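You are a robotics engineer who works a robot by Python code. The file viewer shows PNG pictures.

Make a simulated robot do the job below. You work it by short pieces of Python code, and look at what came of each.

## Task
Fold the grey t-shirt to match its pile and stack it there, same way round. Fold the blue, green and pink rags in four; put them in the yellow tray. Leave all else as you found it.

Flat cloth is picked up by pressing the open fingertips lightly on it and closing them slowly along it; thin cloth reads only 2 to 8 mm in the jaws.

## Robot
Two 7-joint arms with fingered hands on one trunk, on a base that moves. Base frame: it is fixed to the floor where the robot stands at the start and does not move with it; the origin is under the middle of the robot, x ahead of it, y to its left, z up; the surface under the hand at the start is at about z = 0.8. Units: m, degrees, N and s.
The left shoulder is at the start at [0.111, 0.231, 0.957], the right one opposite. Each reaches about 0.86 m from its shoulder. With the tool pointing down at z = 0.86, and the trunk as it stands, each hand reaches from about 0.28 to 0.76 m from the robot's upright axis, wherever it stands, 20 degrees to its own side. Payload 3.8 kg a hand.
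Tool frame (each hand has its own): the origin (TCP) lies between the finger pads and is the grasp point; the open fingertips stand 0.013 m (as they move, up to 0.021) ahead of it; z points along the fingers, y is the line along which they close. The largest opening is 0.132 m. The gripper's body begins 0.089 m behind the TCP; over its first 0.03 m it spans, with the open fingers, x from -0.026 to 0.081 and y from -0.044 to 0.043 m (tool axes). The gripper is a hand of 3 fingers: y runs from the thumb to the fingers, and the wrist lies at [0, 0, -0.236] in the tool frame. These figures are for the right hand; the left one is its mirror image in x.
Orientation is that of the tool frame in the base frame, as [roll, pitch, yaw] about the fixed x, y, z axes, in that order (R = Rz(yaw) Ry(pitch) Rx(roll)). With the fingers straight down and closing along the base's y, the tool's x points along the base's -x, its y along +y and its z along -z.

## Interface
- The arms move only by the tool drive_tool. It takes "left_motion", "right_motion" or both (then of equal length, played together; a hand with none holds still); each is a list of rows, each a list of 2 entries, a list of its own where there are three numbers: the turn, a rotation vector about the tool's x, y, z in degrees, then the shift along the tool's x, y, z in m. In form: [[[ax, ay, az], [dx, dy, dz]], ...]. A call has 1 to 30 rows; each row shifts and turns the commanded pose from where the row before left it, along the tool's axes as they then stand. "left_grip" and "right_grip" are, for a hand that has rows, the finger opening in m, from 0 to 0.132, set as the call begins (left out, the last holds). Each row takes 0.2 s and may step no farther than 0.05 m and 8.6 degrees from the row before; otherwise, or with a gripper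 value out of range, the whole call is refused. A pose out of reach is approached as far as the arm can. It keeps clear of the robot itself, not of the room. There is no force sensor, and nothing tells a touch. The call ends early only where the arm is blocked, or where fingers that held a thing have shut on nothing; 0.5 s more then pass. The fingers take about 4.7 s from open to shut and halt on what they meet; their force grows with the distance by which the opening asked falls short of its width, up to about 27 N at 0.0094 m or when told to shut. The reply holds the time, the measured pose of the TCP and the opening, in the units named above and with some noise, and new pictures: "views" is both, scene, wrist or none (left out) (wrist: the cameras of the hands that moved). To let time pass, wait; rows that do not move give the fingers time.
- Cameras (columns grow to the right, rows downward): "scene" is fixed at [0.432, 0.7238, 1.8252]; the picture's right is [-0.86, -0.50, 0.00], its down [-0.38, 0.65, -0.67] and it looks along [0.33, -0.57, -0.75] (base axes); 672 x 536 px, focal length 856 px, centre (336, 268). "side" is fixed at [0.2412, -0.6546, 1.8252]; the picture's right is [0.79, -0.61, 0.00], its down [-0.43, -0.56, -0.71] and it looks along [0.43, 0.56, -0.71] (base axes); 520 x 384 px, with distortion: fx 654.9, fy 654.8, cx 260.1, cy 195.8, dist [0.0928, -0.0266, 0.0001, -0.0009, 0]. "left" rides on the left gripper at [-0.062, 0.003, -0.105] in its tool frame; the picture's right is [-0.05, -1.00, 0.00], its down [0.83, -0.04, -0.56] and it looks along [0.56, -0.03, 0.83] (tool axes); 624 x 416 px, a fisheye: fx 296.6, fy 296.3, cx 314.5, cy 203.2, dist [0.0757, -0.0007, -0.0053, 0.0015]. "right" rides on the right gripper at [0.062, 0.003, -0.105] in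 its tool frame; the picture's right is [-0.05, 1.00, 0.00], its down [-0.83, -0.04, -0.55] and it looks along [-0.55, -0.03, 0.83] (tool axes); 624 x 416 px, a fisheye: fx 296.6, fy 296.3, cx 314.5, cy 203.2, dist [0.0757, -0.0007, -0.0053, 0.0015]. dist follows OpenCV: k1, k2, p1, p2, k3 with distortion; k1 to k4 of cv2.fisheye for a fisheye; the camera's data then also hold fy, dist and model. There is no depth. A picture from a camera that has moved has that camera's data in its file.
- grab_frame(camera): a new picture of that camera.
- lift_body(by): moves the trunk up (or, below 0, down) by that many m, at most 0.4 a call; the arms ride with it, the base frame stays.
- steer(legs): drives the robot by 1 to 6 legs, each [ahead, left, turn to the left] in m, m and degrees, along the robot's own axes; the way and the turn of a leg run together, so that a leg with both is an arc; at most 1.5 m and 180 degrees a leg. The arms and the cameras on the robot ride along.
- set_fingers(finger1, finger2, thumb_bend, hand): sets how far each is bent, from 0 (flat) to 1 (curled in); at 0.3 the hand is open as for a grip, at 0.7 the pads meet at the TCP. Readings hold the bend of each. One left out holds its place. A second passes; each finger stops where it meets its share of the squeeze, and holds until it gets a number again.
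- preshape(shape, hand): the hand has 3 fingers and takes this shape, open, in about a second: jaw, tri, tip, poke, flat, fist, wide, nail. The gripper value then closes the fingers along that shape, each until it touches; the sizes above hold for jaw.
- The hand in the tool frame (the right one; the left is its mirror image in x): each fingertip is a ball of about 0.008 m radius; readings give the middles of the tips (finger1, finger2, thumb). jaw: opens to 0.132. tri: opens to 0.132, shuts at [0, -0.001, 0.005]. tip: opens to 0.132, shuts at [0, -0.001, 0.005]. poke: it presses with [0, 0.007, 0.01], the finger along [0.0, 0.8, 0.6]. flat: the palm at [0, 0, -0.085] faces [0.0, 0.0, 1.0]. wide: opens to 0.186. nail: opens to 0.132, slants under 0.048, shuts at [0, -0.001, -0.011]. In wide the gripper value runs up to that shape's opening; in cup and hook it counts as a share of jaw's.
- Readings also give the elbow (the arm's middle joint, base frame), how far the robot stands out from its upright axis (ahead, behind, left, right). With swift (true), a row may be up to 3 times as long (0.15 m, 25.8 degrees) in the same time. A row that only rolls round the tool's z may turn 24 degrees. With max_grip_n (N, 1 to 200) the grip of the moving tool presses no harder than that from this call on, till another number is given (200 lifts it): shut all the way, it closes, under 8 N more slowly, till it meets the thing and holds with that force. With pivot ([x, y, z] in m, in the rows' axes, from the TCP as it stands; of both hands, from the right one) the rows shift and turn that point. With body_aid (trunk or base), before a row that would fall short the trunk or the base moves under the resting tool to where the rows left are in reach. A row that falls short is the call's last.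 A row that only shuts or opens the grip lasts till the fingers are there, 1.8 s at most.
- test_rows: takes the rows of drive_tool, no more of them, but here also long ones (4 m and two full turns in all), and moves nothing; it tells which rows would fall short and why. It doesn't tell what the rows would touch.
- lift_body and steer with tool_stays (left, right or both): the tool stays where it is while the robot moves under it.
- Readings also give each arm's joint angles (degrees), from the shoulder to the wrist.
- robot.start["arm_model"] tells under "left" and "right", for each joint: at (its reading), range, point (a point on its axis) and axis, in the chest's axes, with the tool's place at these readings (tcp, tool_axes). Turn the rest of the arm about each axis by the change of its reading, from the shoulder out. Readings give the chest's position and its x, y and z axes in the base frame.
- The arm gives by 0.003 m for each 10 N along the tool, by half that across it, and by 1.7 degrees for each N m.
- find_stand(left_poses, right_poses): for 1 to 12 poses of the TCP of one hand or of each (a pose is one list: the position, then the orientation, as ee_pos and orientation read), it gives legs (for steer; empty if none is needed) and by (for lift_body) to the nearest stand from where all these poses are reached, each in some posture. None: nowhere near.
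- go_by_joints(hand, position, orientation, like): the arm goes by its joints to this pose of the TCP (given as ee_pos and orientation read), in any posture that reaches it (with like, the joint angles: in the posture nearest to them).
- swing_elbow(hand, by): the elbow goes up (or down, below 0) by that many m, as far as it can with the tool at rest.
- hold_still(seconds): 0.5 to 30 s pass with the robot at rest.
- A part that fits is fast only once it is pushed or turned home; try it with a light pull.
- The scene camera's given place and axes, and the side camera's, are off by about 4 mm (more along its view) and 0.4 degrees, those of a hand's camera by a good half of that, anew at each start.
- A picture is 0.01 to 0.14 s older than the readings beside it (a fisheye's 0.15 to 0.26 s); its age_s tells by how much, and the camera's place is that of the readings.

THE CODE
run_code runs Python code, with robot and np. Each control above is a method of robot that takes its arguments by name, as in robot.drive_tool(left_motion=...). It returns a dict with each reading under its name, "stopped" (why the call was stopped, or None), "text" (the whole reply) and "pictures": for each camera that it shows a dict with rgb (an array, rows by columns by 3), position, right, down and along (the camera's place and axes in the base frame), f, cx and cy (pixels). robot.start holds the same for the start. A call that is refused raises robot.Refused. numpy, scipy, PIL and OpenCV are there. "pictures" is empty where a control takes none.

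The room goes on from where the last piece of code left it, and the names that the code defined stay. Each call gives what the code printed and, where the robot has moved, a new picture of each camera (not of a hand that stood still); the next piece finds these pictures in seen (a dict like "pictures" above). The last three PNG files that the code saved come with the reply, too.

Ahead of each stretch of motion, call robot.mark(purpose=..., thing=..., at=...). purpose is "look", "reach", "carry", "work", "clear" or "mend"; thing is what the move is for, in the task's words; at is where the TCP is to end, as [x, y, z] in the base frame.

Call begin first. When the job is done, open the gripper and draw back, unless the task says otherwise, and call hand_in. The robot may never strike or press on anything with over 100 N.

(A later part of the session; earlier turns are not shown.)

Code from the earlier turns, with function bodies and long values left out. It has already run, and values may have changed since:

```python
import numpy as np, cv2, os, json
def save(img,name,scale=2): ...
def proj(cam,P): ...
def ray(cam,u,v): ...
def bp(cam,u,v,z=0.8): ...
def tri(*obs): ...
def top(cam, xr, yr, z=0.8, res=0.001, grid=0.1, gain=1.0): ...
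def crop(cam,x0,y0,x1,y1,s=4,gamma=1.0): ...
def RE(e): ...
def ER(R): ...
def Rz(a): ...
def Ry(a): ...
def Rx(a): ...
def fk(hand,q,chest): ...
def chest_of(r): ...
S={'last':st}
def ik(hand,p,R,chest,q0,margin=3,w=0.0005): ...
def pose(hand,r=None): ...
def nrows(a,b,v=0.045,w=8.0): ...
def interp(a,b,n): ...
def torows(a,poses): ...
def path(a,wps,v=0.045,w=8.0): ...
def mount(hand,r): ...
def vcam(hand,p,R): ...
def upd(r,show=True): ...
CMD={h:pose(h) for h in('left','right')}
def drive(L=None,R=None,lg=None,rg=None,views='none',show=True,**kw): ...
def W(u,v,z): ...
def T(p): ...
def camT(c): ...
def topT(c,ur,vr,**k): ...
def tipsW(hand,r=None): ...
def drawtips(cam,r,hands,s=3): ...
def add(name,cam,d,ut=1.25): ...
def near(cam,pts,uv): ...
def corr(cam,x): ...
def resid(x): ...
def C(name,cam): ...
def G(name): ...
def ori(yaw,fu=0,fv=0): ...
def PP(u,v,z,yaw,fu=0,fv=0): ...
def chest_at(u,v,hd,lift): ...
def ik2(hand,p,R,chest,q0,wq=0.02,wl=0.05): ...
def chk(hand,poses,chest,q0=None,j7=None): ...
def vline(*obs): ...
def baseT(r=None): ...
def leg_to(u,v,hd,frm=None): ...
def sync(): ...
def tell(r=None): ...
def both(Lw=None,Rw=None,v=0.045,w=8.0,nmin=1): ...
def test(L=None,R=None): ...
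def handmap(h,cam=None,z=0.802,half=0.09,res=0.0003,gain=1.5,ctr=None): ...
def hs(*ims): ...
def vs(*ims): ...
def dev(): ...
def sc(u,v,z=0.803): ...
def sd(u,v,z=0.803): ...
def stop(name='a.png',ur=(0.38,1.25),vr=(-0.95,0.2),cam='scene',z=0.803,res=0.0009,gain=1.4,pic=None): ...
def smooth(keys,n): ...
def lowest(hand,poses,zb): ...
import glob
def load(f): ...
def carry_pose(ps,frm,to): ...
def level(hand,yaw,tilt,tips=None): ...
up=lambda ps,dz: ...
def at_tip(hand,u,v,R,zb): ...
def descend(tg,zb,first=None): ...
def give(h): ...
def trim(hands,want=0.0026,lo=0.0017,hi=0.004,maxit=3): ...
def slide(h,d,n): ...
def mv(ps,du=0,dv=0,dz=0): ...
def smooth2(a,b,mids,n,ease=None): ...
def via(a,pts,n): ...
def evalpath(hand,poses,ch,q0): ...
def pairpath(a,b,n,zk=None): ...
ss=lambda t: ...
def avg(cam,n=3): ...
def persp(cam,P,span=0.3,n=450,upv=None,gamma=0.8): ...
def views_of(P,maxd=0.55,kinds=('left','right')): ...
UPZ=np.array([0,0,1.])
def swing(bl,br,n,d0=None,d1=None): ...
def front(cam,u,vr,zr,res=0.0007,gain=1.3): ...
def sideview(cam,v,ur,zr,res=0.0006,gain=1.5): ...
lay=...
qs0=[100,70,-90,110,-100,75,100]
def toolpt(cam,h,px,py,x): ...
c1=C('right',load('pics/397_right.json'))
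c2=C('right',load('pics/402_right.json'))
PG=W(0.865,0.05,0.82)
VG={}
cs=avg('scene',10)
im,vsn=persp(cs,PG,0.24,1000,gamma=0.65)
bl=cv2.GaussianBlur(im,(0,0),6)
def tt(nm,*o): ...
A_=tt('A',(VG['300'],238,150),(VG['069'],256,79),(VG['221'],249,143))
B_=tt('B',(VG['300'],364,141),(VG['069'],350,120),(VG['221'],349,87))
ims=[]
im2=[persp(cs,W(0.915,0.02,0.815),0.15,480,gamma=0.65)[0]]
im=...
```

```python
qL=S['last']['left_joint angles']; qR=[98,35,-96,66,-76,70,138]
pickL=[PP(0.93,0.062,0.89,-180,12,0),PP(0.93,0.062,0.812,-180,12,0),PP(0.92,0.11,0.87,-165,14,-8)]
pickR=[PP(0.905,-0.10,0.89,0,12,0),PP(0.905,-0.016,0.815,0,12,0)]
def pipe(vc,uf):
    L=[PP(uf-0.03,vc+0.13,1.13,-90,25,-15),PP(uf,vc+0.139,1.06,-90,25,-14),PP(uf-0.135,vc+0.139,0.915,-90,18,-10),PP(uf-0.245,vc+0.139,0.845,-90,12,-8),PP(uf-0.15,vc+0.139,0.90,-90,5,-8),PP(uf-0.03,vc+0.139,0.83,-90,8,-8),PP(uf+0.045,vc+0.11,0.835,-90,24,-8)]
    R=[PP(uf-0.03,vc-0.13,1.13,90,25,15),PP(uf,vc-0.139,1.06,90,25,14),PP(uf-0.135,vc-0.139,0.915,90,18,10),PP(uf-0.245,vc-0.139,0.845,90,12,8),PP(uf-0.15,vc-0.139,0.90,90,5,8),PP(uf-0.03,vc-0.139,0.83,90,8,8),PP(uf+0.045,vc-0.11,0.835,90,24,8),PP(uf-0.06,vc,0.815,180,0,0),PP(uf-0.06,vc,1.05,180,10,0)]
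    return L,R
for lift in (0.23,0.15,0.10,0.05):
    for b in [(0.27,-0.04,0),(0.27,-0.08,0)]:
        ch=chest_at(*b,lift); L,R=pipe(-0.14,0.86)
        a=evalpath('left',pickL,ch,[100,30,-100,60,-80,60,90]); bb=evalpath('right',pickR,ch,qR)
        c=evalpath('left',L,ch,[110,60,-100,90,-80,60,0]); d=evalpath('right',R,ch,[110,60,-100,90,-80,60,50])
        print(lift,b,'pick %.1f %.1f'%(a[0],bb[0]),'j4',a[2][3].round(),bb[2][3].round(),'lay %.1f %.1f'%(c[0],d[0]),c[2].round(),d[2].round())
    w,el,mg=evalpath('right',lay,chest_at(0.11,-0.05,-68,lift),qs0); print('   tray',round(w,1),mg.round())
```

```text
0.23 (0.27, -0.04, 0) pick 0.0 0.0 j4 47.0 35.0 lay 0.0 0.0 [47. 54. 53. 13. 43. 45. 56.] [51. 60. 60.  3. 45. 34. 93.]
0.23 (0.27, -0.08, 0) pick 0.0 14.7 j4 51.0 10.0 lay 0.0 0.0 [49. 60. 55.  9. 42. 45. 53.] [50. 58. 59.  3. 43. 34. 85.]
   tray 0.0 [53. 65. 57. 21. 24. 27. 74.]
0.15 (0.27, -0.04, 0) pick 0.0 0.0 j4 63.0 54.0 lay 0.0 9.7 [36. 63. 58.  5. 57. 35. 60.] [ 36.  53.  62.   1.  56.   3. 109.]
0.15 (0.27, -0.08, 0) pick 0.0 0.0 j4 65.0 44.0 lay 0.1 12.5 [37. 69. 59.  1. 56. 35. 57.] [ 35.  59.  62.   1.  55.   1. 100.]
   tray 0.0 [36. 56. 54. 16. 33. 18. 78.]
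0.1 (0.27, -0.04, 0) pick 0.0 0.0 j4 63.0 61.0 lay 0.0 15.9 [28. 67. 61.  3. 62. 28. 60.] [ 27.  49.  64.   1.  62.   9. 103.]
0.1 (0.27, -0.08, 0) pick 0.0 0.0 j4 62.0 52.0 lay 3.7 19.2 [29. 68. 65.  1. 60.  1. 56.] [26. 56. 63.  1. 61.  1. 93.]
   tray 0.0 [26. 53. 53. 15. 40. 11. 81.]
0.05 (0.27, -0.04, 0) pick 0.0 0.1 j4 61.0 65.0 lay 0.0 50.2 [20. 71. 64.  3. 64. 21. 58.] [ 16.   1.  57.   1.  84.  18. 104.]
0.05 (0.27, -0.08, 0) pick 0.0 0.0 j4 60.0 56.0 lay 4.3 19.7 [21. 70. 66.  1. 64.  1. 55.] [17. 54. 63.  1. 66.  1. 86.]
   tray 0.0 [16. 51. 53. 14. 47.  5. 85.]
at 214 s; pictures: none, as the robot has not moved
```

```python
robot.mark(purpose='reach',thing='green rag (two neighbouring corners)',at=W(0.93,0.062,0.815).round(3).tolist())
r=robot.steer(legs=[leg_to(0.272,-0.03,0)]); upd(r,False); sync(); tell()
RA=level('left',-180,0); 
HL=PP(0.922,0.064,0.885,-180,10,0); HR=PP(0.885,-0.10,0.90,0,12,6)
a=CMD['left']
mid=PP(0.82,0.13,0.97,-105,12,0)
m=both([mid,HL],[interp(CMD['right'],HR,2)[0],HR],w=8.3)
print(len(m['L']))
chk('left',m['L'][4::5],chest_of(S['last']),S['last']['left_joint angles'])
chk('right',m['R'][4::5],chest_of(S['last']),S['last']['right_joint angles'])
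ok=test(**m)
```

```text
base T [ 0.256 -0.05  -7.9  ] out [0.52, 0.28, 0.55, 0.56] stopped stopped in leg 1: the robot was blocked (the scanner: something stands in the base's way); the commanded pose is now the measured one t 221.7 chest z 1.1757
  l [0.6965 0.1431 1.0199] z [ 0.25 -0.04 -0.97] y [0.6  0.79 0.12] w 0.0415 elb [0.5  0.4  1.36] q [135, 82, -124, 128, -85, 59, -55]
  r [ 0.6758 -0.3883  1.    ] z [ 0.12 -0.07 -0.99] y [-0.87  0.48 -0.14] w 0.0285 elb [ 0.41 -0.55  1.28] q [103, 79, -89, 110, -84, 78, 74]
19
  l [0.765 0.136 0.992] [ 112.   76. -102.  112.  -86.   66.  -99.] err 0.000 0.0 elbow [0.55 0.38 1.3 ] wrist [0.71 0.14 1.22] 
  l [0.83  0.123 0.962] [ 102.   66.  -94.   95.  -87.   69. -144.] err 0.000 0.0 elbow [0.59 0.35 1.26] wrist [0.78 0.12 1.19] 
  l [0.881 0.09  0.919] [ 107.   54. -108.   87.  -90.   57. -171.] err 0.013 8.4 elbow [0.62 0.28 1.26] wrist [0.8  0.08 1.14] <<<
  r [ 0.734 -0.308  0.972] [102.  63. -90.  99. -84.  74.  95.] err 0.000 0.0 elbow [ 0.48 -0.5   1.26] wrist [ 0.7  -0.31  1.21] 
  r [ 0.791 -0.23   0.945] [101.  47. -90.  83. -84.  70. 112.] err 0.000 0.0 elbow [ 0.54 -0.43  1.24] wrist [ 0.76 -0.24  1.18] 
  r [ 0.843 -0.158  0.92 ] [100.  31. -89.  64. -83.  68. 123.] err 0.000 0.0 elbow [ 0.57 -0.36  1.21] wrist [ 0.8  -0.18  1.15] 
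left hand would fall short: row 14, 15, 16, 17, 18, 19 (row 14: joint 7 at its end (1 is at the shoulder); short by 0.012 m and 6.0 degrees; another posture of the arm reaches the last pose; with body_aid the robot looks for a place from which the rows are in reach)
at 222 s; pictures: scene, right, left, side
```

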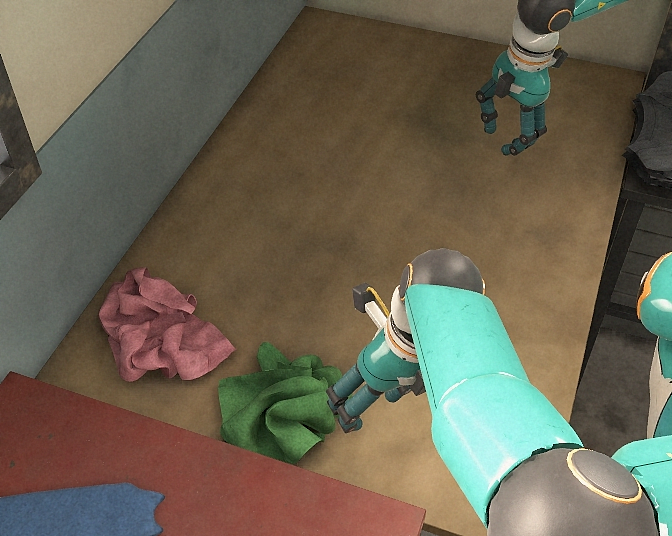

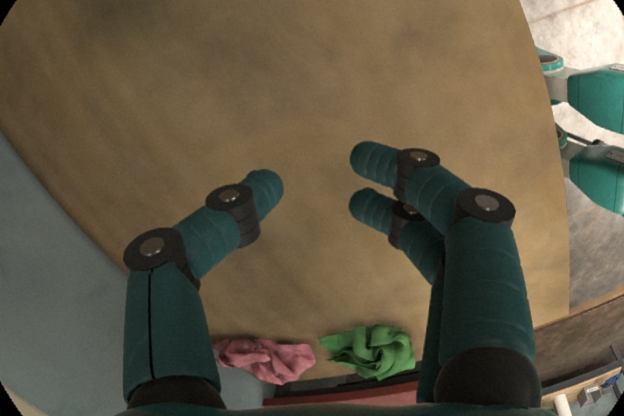

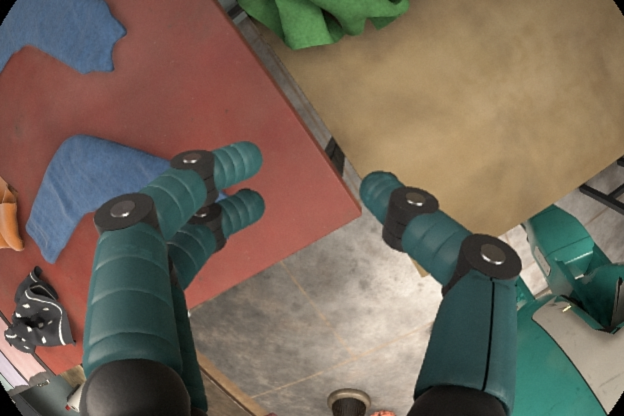

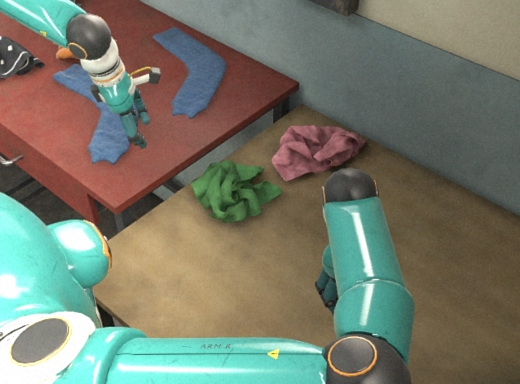

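```python
RA=level('left',0,-17)
print(T(RA[:,2]).round(2),T(RA[:,1]).round(2))
HL=(W(0.915,0.064,0.885),RA); HR=PP(0.64,-0.38,0.99,85,8,25)
m=both([HL],[HR],v=0.035)
chk('left',m['L'][3::4]+[(W(0.935,0.062,0.812),RA)],chest_of(S['last']),S['last']['left_joint angles'])
ok=test(**m); ok2=test(L=[HL,(W(0.937,0.06,0.81),RA)])
if ok:
    drive(**m,lg=0.04,rg=0.045,show=False); tell()
    pl=robot.grab_frame(camera='left')['pictures']['left']; cl=avg('left',3)
    im,vl1=persp(cl,W(0.93,0.05,0.81),0.18,650,gamma=0.7)
    save(hs(im,handmap('left',pl,z=0.805,half=0.09,res=0.00028,ctr=(0.93,0.05))),'a.png',1)
```

```text
[ 0.29  0.07 -0.95] [-0.    1.    0.08]
  l [0.806 0.104 0.952] [ 108.   65. -103.  105.  -93.   62.  -38.] err 0.000 0.0 elbow [0.59 0.34 1.28] wrist [0.74 0.1  1.18] 
  l [0.915 0.064 0.885] [ 96.  43. -96.  68. -95.  64. -35.] err 0.000 0.0 elbow [0.64 0.24 1.2 ] wrist [0.85 0.05 1.11] 
  l [0.935 0.062 0.812] [ 88.  35. -92.  52. -98.  60. -41.] err 0.000 0.0 elbow [0.64 0.21 1.14] wrist [0.87 0.04 1.04] 
every row is in reach
every row is in reach
base T [ 0.256 -0.05  -7.9  ] out [0.69, 0.28, 0.39, 0.6] stopped None t 223.9 chest z 1.1753
  l [0.9144 0.0644 0.8849] z [ 0.29  0.07 -0.95] y [-0.    1.    0.07] w 0.0415 elb [0.64 0.22 1.25] q [107, 41, -117, 68, -78, 52, -35]
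  r [ 0.6395 -0.3791  0.9914] z [ 0.14  0.42 -0.9 ] y [-0.99  0.11 -0.1 ] w 0.0447 elb [ 0.34 -0.59  1.26] q [89, 93, -82, 111, -59, 60, 26]
at 224 s; pictures: scene, right, left, side, a.png
```

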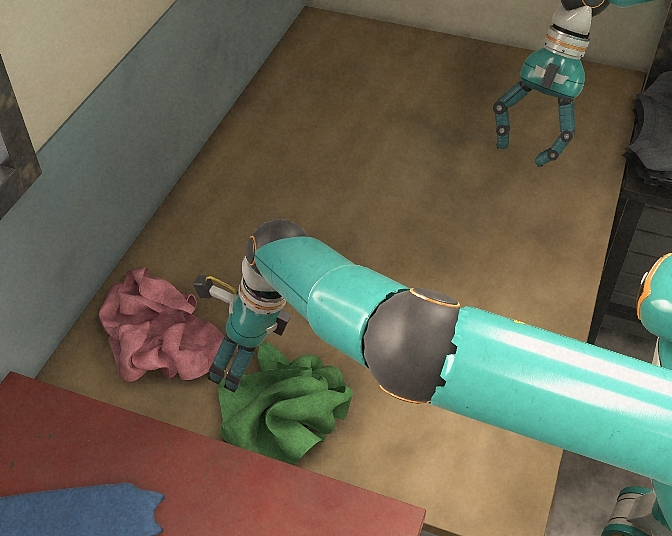

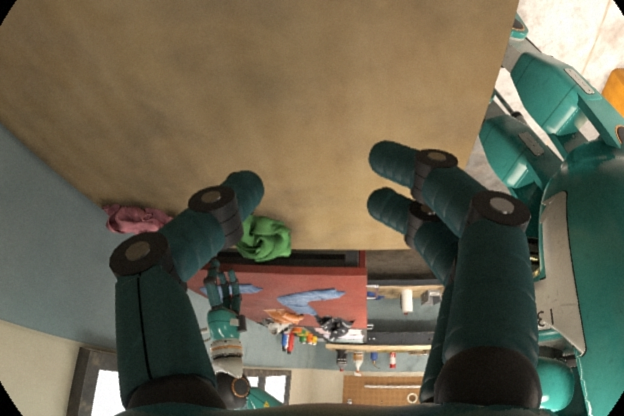

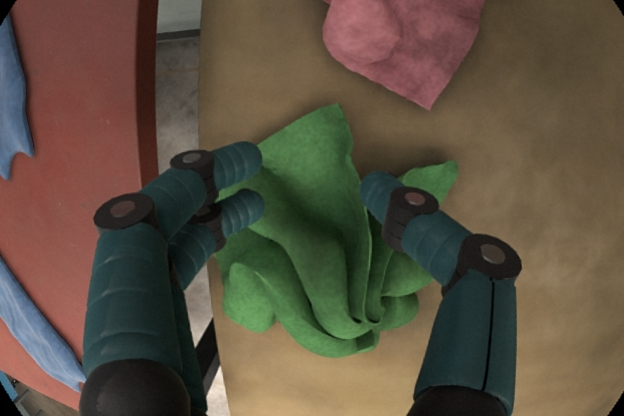

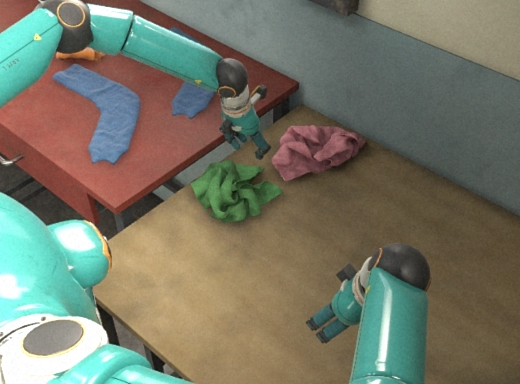

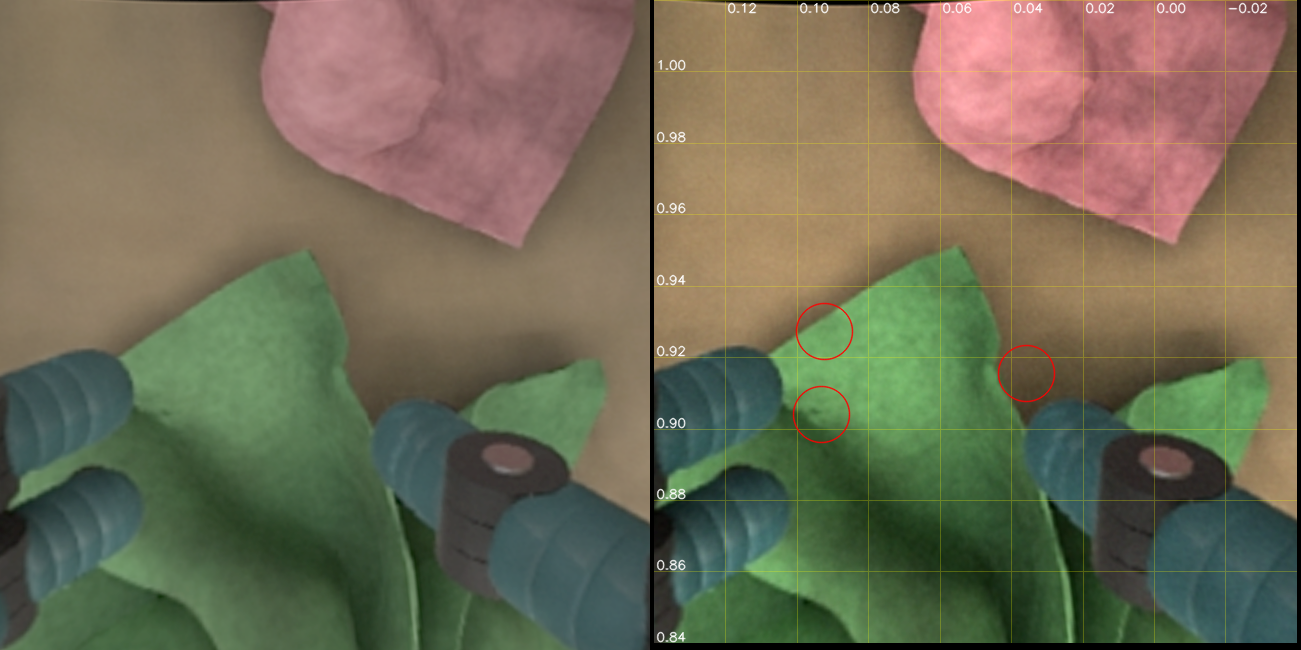

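```python
descend({'left':(0.930,0.059,RA)},{'left':0.796})
trim(['left'],want=0.002,lo=0.0012,hi=0.0035)
dev()
save(crop(avg('left',2),170,60,470,300,3,0.75),'a.png',1)
```

```text
give {'left': np.float64(0.9)}
give {'left': np.float64(3.4)}
left dev mm [ 0.3 -0.7  3.4] rot [ 0.4 -0.3 -0.2] w 0.041 tips [[-12.3, 28.0, 3.9], [12.5, 28.3, 4.9], [-0.4, -27.9, 4.6]] tipz [0.8046 0.7962 0.7965] [0.58, 0.58, 0.58]
right dev mm [-0.4 -0.1  0.2] rot [0.1 0.2 0.1] w 0.0447 tips [[12.0, 29.9, 5.0], [-12.2, 29.8, 5.4], [-0.1, -31.5, 4.3]] tipz [0.9696 0.9796 0.9815] [0.57, 0.56, 0.56]
at 226 s; pictures: scene, left, side, a.png
```

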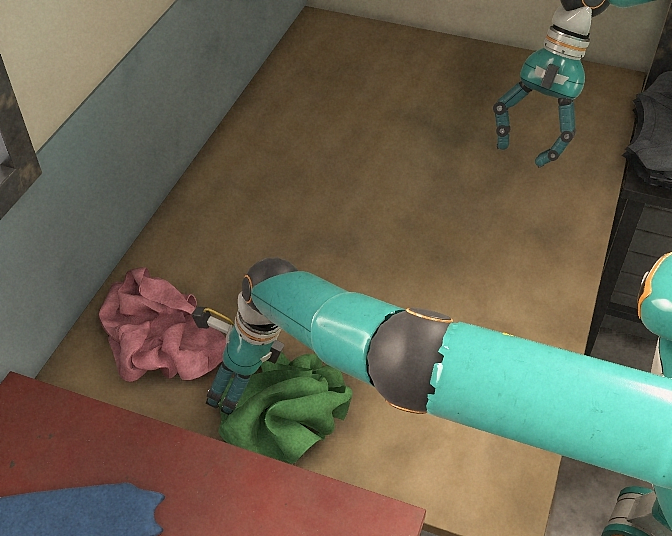

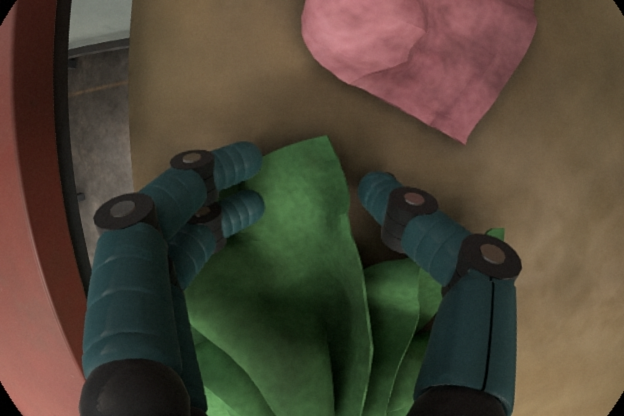

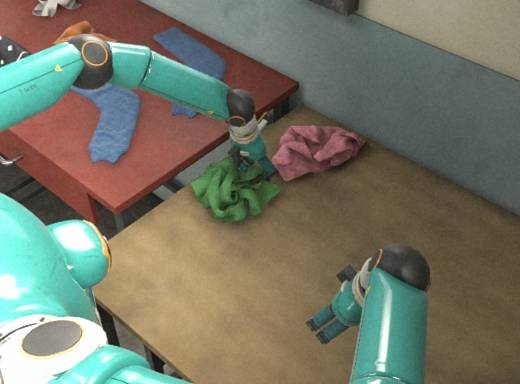

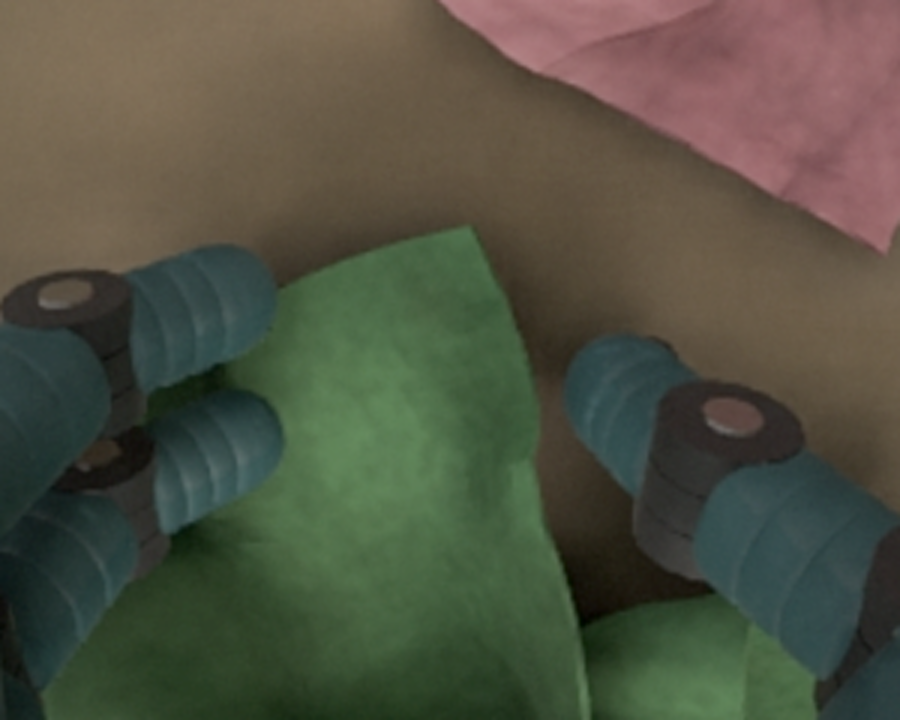

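```python
drive(L=[CMD['left']]*2,lg=0.0,show=False,max_grip_n=16); dev()
save(crop(avg('left',2),170,60,470,300,3,0.75),'a.png',1)
```

```text
left dev mm [0.3 1.  2.2] rot [-0.2 -0.2  0.1] w 0.0 tips [[-11.5, 2.1, 6.0], [11.7, 14.6, 3.1], [-0.1, -0.9, 3.6]] tipz [0.7993 0.7963 0.798 ] [0.72, 0.67, 0.7]
right dev mm [-0.1  0.1  0.7] rot [0.1 0.2 0.1] w 0.0447 tips [[12.0, 29.9, 5.0], [-12.2, 29.8, 5.4], [-0.1, -31.5, 4.3]] tipz [0.9701 0.9801 0.982 ] [0.57, 0.56, 0.56]
at 229 s; pictures: scene, left, side, a.png
```

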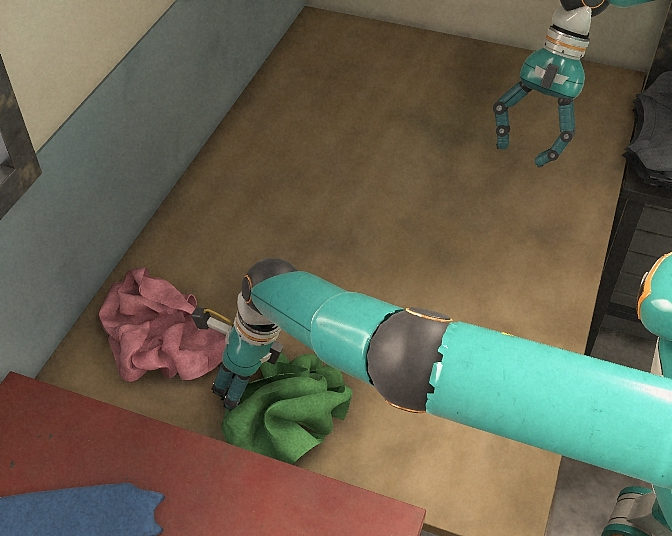

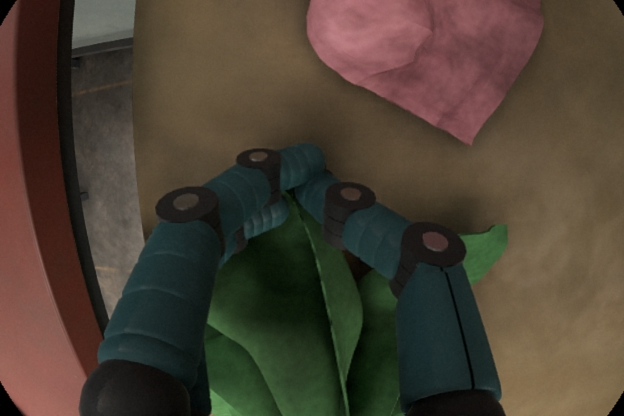

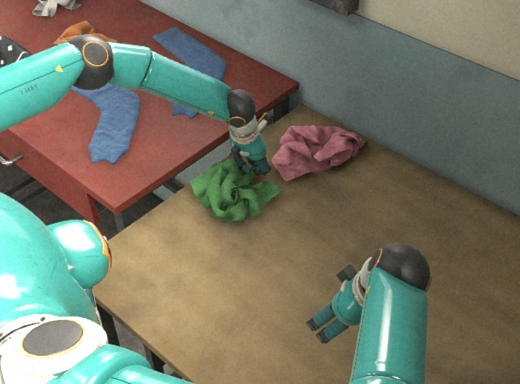

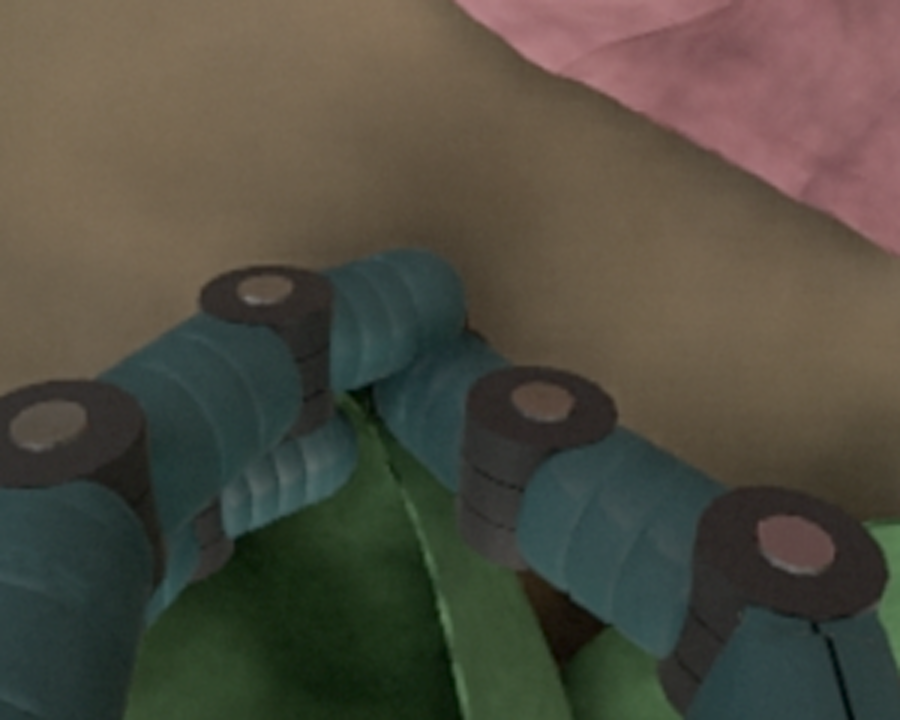

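```python
robot.mark(purpose='work',thing='green rag (lift it so it hangs open)',at=W(0.74,-0.06,1.25).round(3).tolist())
a=CMD['left']
drive(L=[mv(a,-0.002,0,0.01),mv(a,-0.008,0,0.028),mv(a,-0.018,-0.003,0.052),mv(a,-0.03,-0.008,0.08)],show=False); dev()
save(hs(crop(avg('left',2),170,60,470,300,2.5,0.7),persp(avg('side'),W(0.89,0.05,0.86),0.25,600,UPZ)[0]),'a.png',1)
```

```text
left dev mm [-0.5  0.8 -0.6] rot [ 0.1 -0.1 -0. ] w 0.0 tips [[-12.2, 3.2, 6.1], [12.0, 14.6, 4.1], [-0.1, -0.9, 3.6]] tipz [0.8767 0.8724 0.8752] [0.72, 0.67, 0.7]
right dev mm [0.  0.  0.5] rot [0.1 0.2 0.1] w 0.0447 tips [[12.0, 29.9, 5.0], [-12.2, 29.8, 5.4], [-0.1, -31.5, 4.3]] tipz [0.9699 0.9799 0.9818] [0.57, 0.56, 0.56]
at 230 s; pictures: scene, left, side, a.png
```

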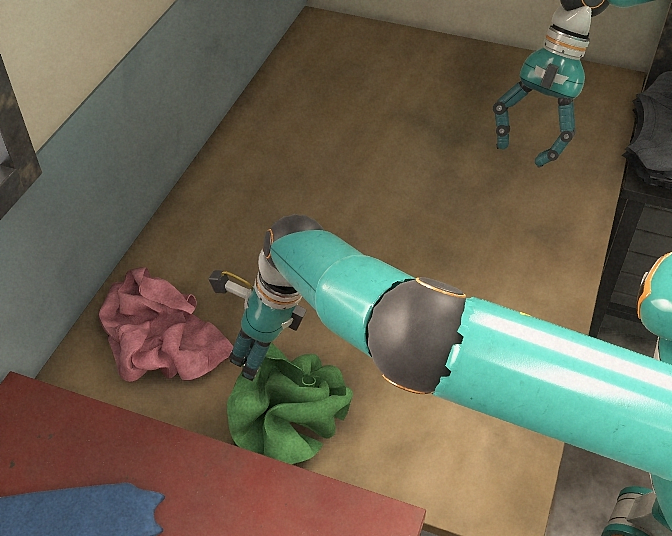

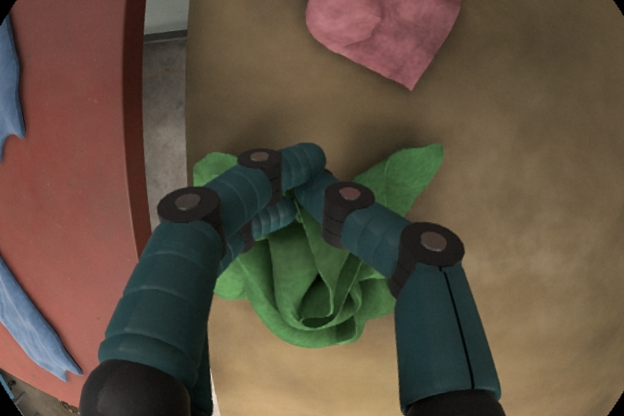

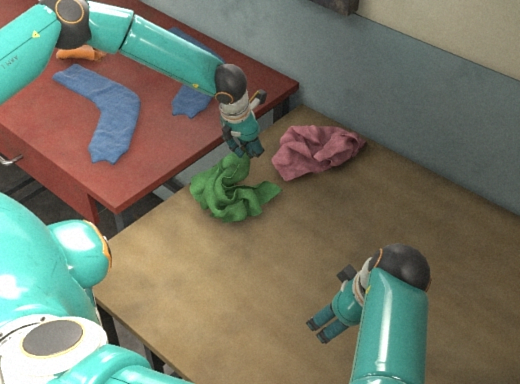

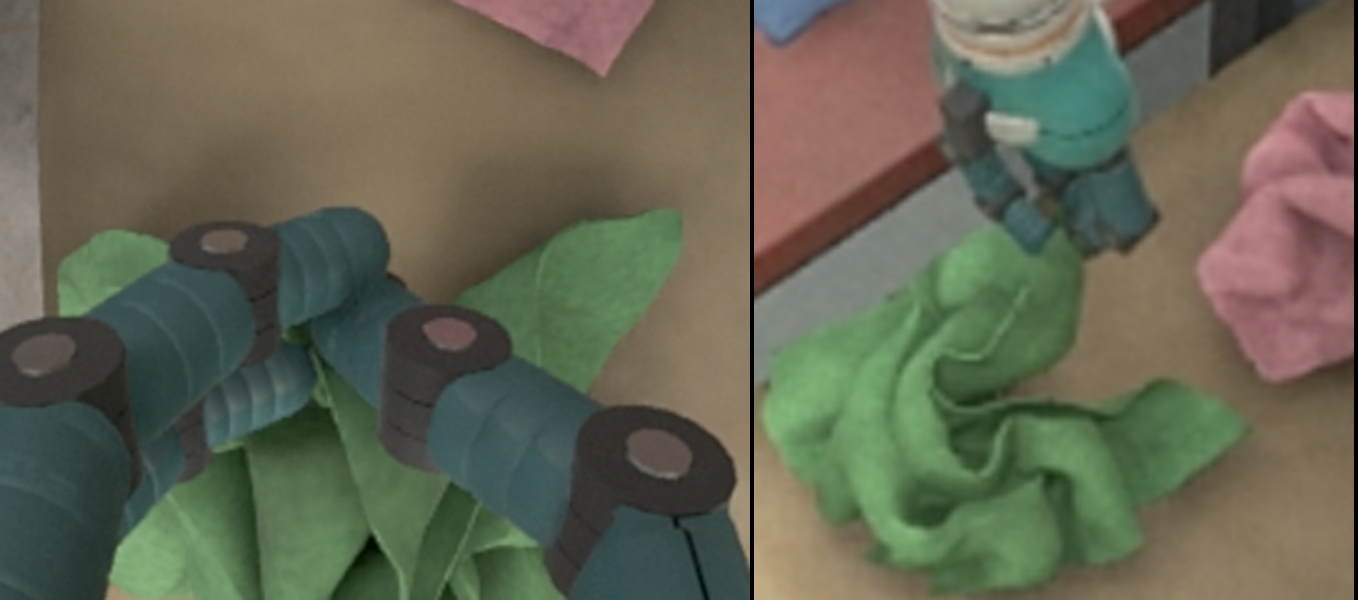

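```python
L=smooth2(CMD['left'],PP(0.73,-0.07,1.25,75,28,-18),[(0.85,0.02,1.01),(0.79,-0.03,1.15)],14)
chk('left',L[3::3],chest_of(S['last']),S['last']['left_joint angles'])
if test(L=L):
    drive(L=L,show=False); tell()
    robot.hold_still(seconds=0.5)
    cr=avg('right',2); cs=avg('scene',3); cd=avg('side',3); cl=G('left')
    PH=W(0.73,-0.07,1.04)
    V=[persp(c,PH,0.52,640,UPZ) for c in(cr,cs,cd)]
    save(hs(*[v[0][:,100:-100] for v in V]),'a.png',1)
```

```text
l [0.858 0.025 0.991] [ 111.   53. -100.   87.  -84.   63.   -5.] err 0.000 0.0 elbow [0.62 0.27 1.29] wrist [0.79 0.04 1.22] 
  l [ 0.821 -0.004  1.082] [116.  58. -90.  95. -82.  69.  16.] err 0.000 0.0 elbow [0.6  0.29 1.32] wrist [0.74 0.03 1.3 ] 
  l [ 0.781 -0.036  1.166] [122.  60. -84.  99. -79.  73.  38.] err 0.000 0.0 elbow [0.58 0.29 1.35] wrist [0.69 0.02 1.38] 
  l [ 0.743 -0.062  1.232] [128.  60. -79. 102. -78.  76.  61.] err 0.000 0.0 elbow [0.57 0.29 1.38] wrist [0.64 0.   1.43] 
every row is in reach
base T [ 0.256 -0.05  -7.9  ] out [0.5, 0.28, 0.42, 0.6] stopped None t 233.6 chest z 1.1758
  l [ 0.7298 -0.0703  1.25  ] z [ 0.46 -0.3  -0.84] y [-0.84  0.17 -0.52] w 0.0 elb [0.49 0.27 1.46] q [155, 58, -112, 103, -61, 57, 61]
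  r [ 0.6403 -0.3799  0.9902] z [ 0.14  0.42 -0.9 ] y [-0.99  0.11 -0.1 ] w 0.0447 elb [ 0.34 -0.59  1.26] q [89, 93, -82, 110, -59, 60, 26]
at 235 s; pictures: scene, left, side, a.png
```

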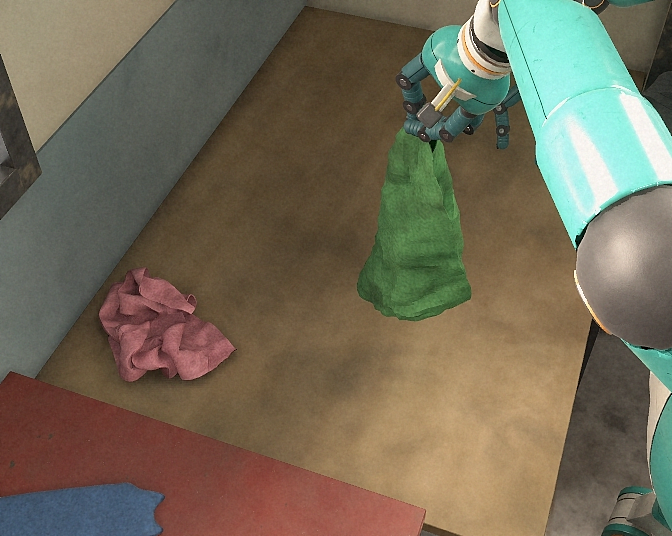

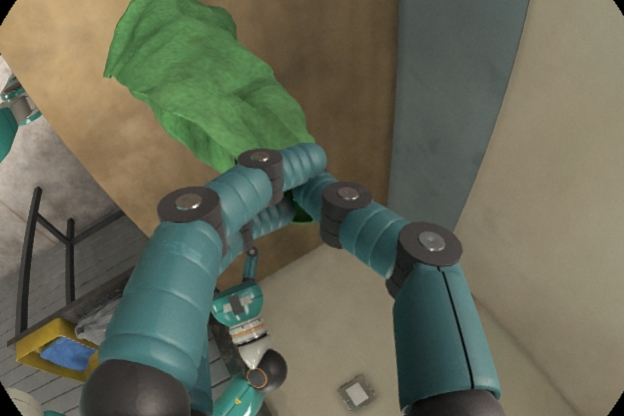

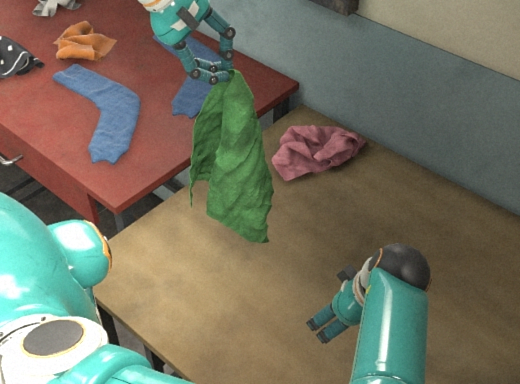

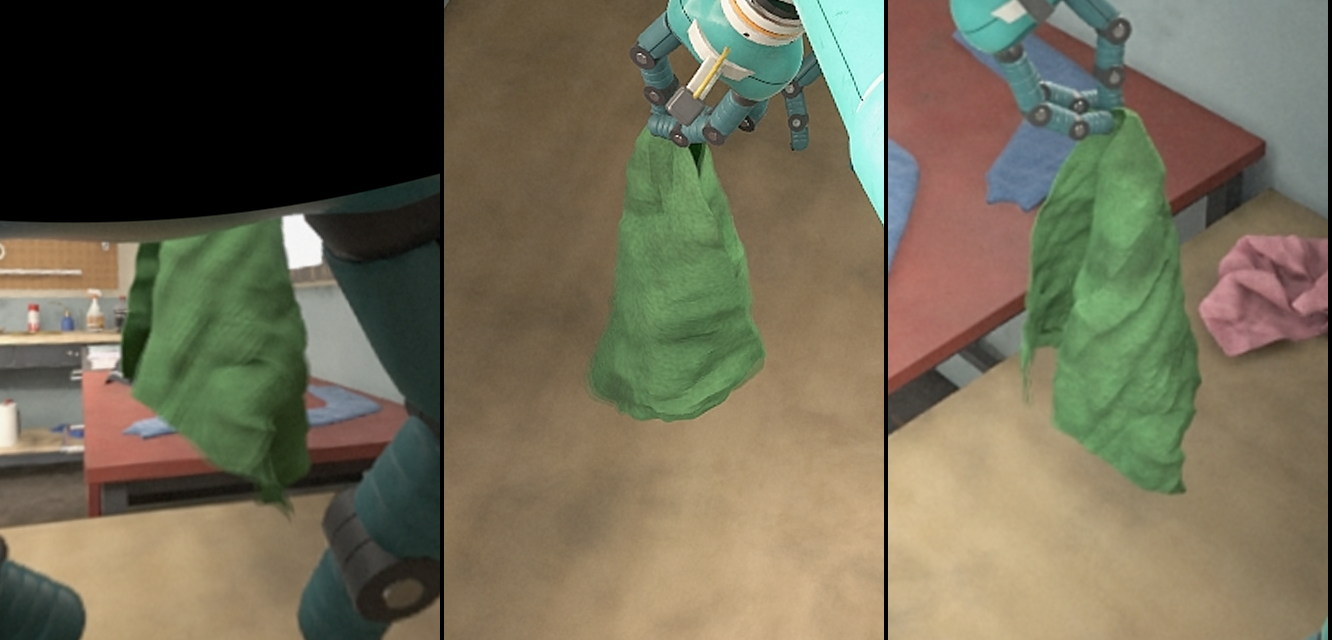

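```python
cr=G('right'); cs=G('scene'); cd=G('side'); cl=G('left')
PH=W(0.73,-0.07,1.06)
V=[persp(c,PH,0.44,760,UPZ,gamma=0.7) for c in(cr,cs,cd,cl)]
save(hs(*[v[0][:,160:-160] for v in V[:3]]),'a.png',1)
save(hs(crop(cl,80,0,380,250,2.8,0.7),crop(cr,200,250,400,416,4,0.7)),'b.png',1)
```

```text
at 237 s; pictures: a.png, b.png
```

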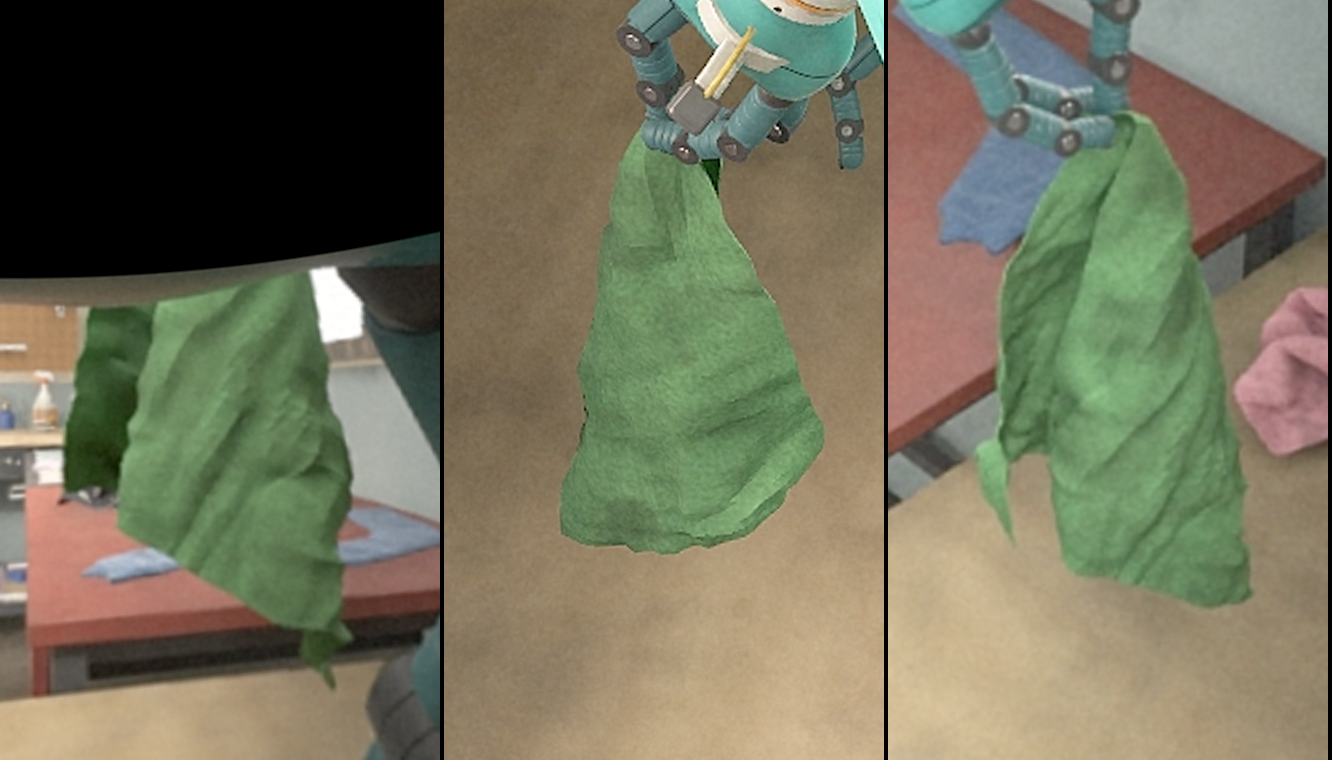

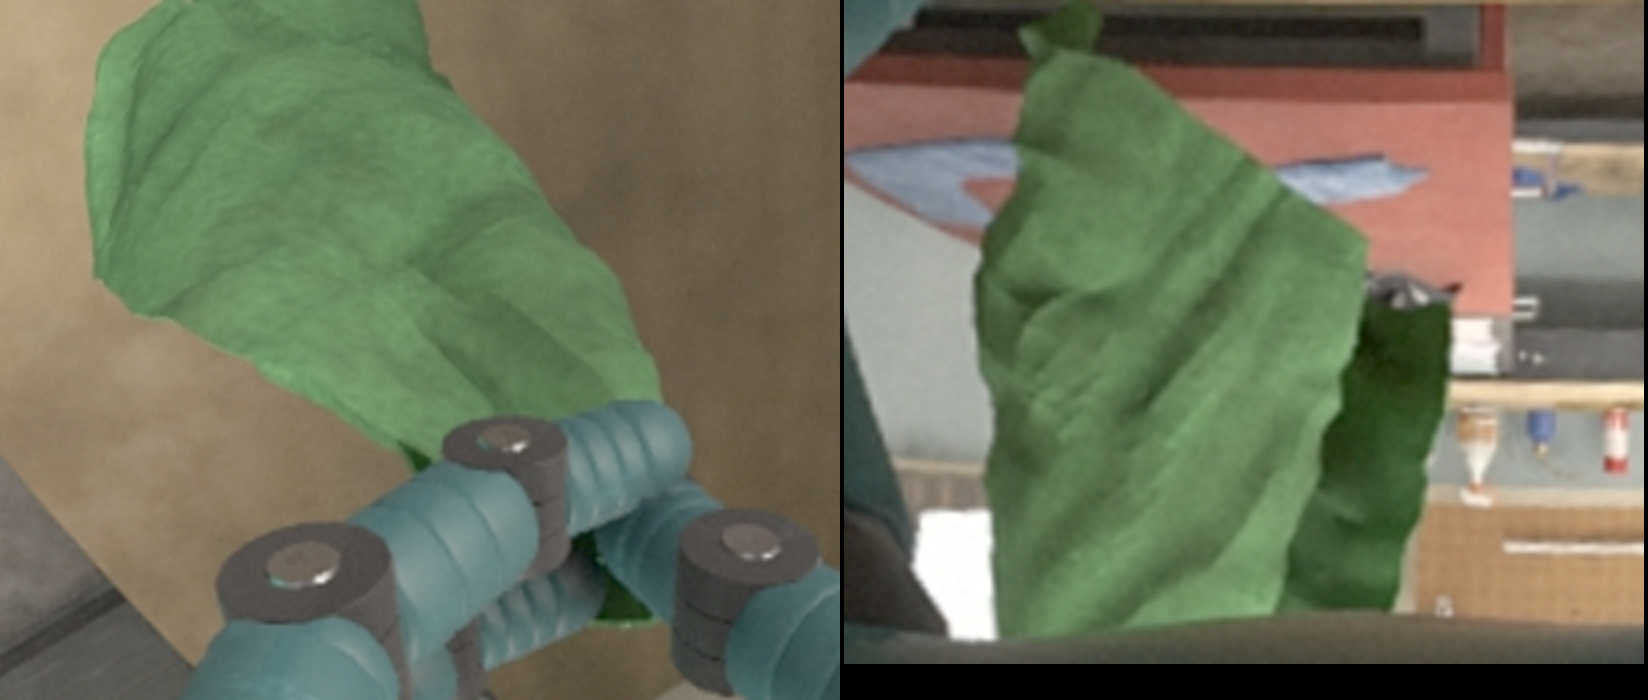

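```python
cr=G('right'); cs=G('scene'); cd=G('side'); cl=G('left')
V=[persp(c,PH,0.44,760,UPZ,gamma=0.7) for c in(cr,cs,cd,cl)]
save(hs(*[v[0][:,160:-160] for v in V[:3]]),'a.png',1)
vr_,vs__,vd_=V[0][1],V[1][1],V[2][1]
pA=T(pose('left')[0])
for nm,o in dict(B=((vr_,280,525),(vd_,340,570)),low=((vr_,493,686),(vd_,287,545)),low2=((vr_,493,686),(vd_,520,595)),bend=((vr_,480,630),(vd_,490,605)),D=((vr_,225,492),(vd_,272,455)),D2=((vr_,225,492),(vs__,538,440))).items():
    p=tt(nm,*o); print('   dist',np.linalg.norm(p-pA).round(3))
```

```text
B [ 0.6636 -0.1088  0.9841] [0.0044 0.0044]
   dist 0.277
low [0.8124 0.0588 0.8052] [0.0452 0.0452]
   dist 0.47
low2 [ 0.7646 -0.1555  0.9146] [0.0019 0.0019]
   dist 0.348
bend [ 0.7438 -0.1613  0.9387] [0.0106 0.0106]
   dist 0.325
D [ 0.6587 -0.0377  1.0046] [0.0182 0.0182]
   dist 0.258
D2 [ 0.6397 -0.0983  1.0025] [0.001 0.001]
   dist 0.265
at 240 s; pictures: a.png
```

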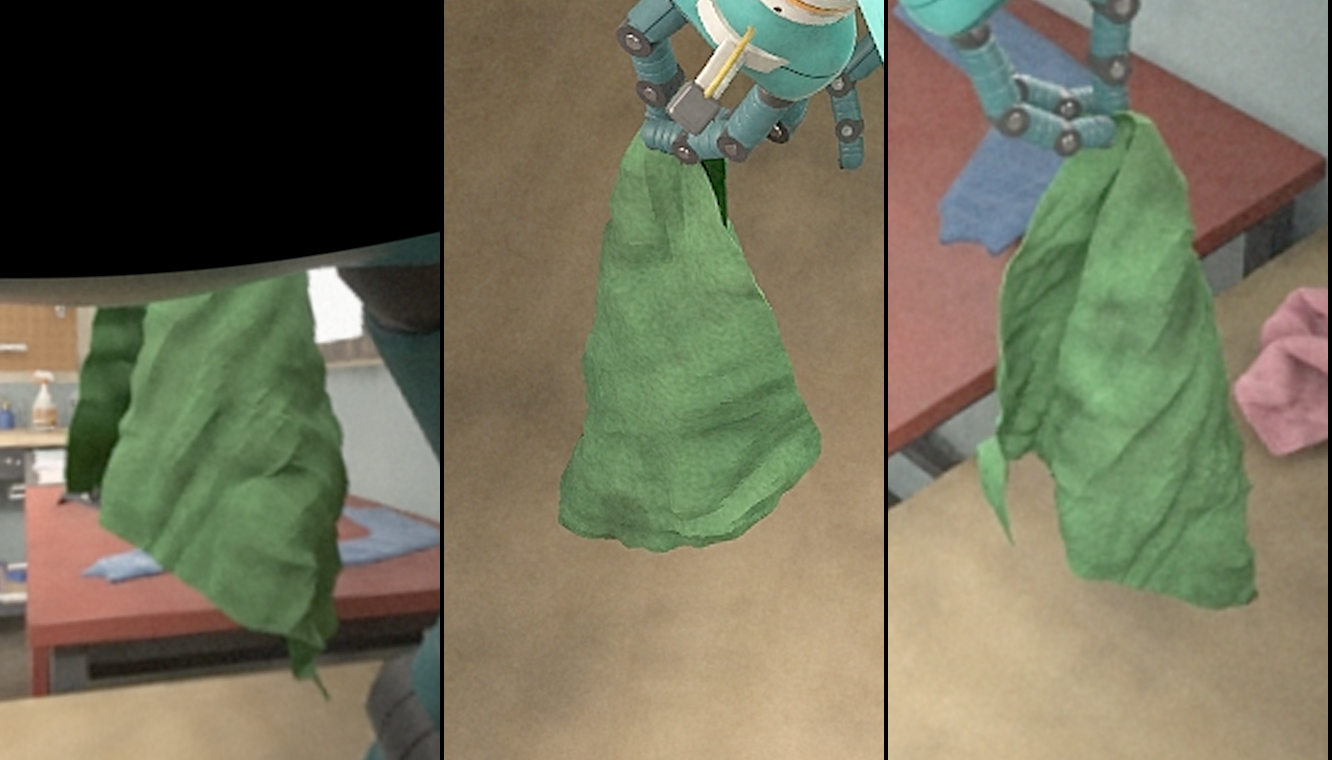

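```python
tt('Dtip',(vr_,228,492),(vd_,287,545)); tt('Dtip2',(vr_,255,490),(vd_,287,545))
B0=tt('B',(vr_,261,521),(vd_,345,573))
for nm,p in dict(B=B0,D2=(0.6397,-0.0983,1.0025)).items():
    print(nm,'side',proj(vd_,W(*p)).round(),'scene',proj(vs__,W(*p)).round(),'left',proj(cl,W(*p)).round(),'right',proj(vr_,W(*p)).round())
ims=[]
for i in range(4):
    cr=G('right'); cd=G('side')
    a,va=persp(cr,W(0.68,-0.08,1.01),0.22,400,UPZ,gamma=0.55); b,vb=persp(cd,W(0.68,-0.08,1.01),0.22,400,UPZ,gamma=0.7)
    ims.append(vs(a,b))
save(hs(*ims),'a.png',1)
```

```text
Dtip [ 0.6417 -0.0854  0.9999] [0.0014 0.0014]
Dtip2 [ 0.651  -0.0807  0.9966] [0.0075 0.0075]
B [ 0.6561 -0.1178  0.9901] [0.0009 0.0009]
B side [346. 572.] scene [515. 425.] left [144. 106.] right [259. 522.]
D2 side [301. 553.] scene [537. 439.] left [123. 102.] right [223. 492.]
at 242 s; pictures: a.png
```

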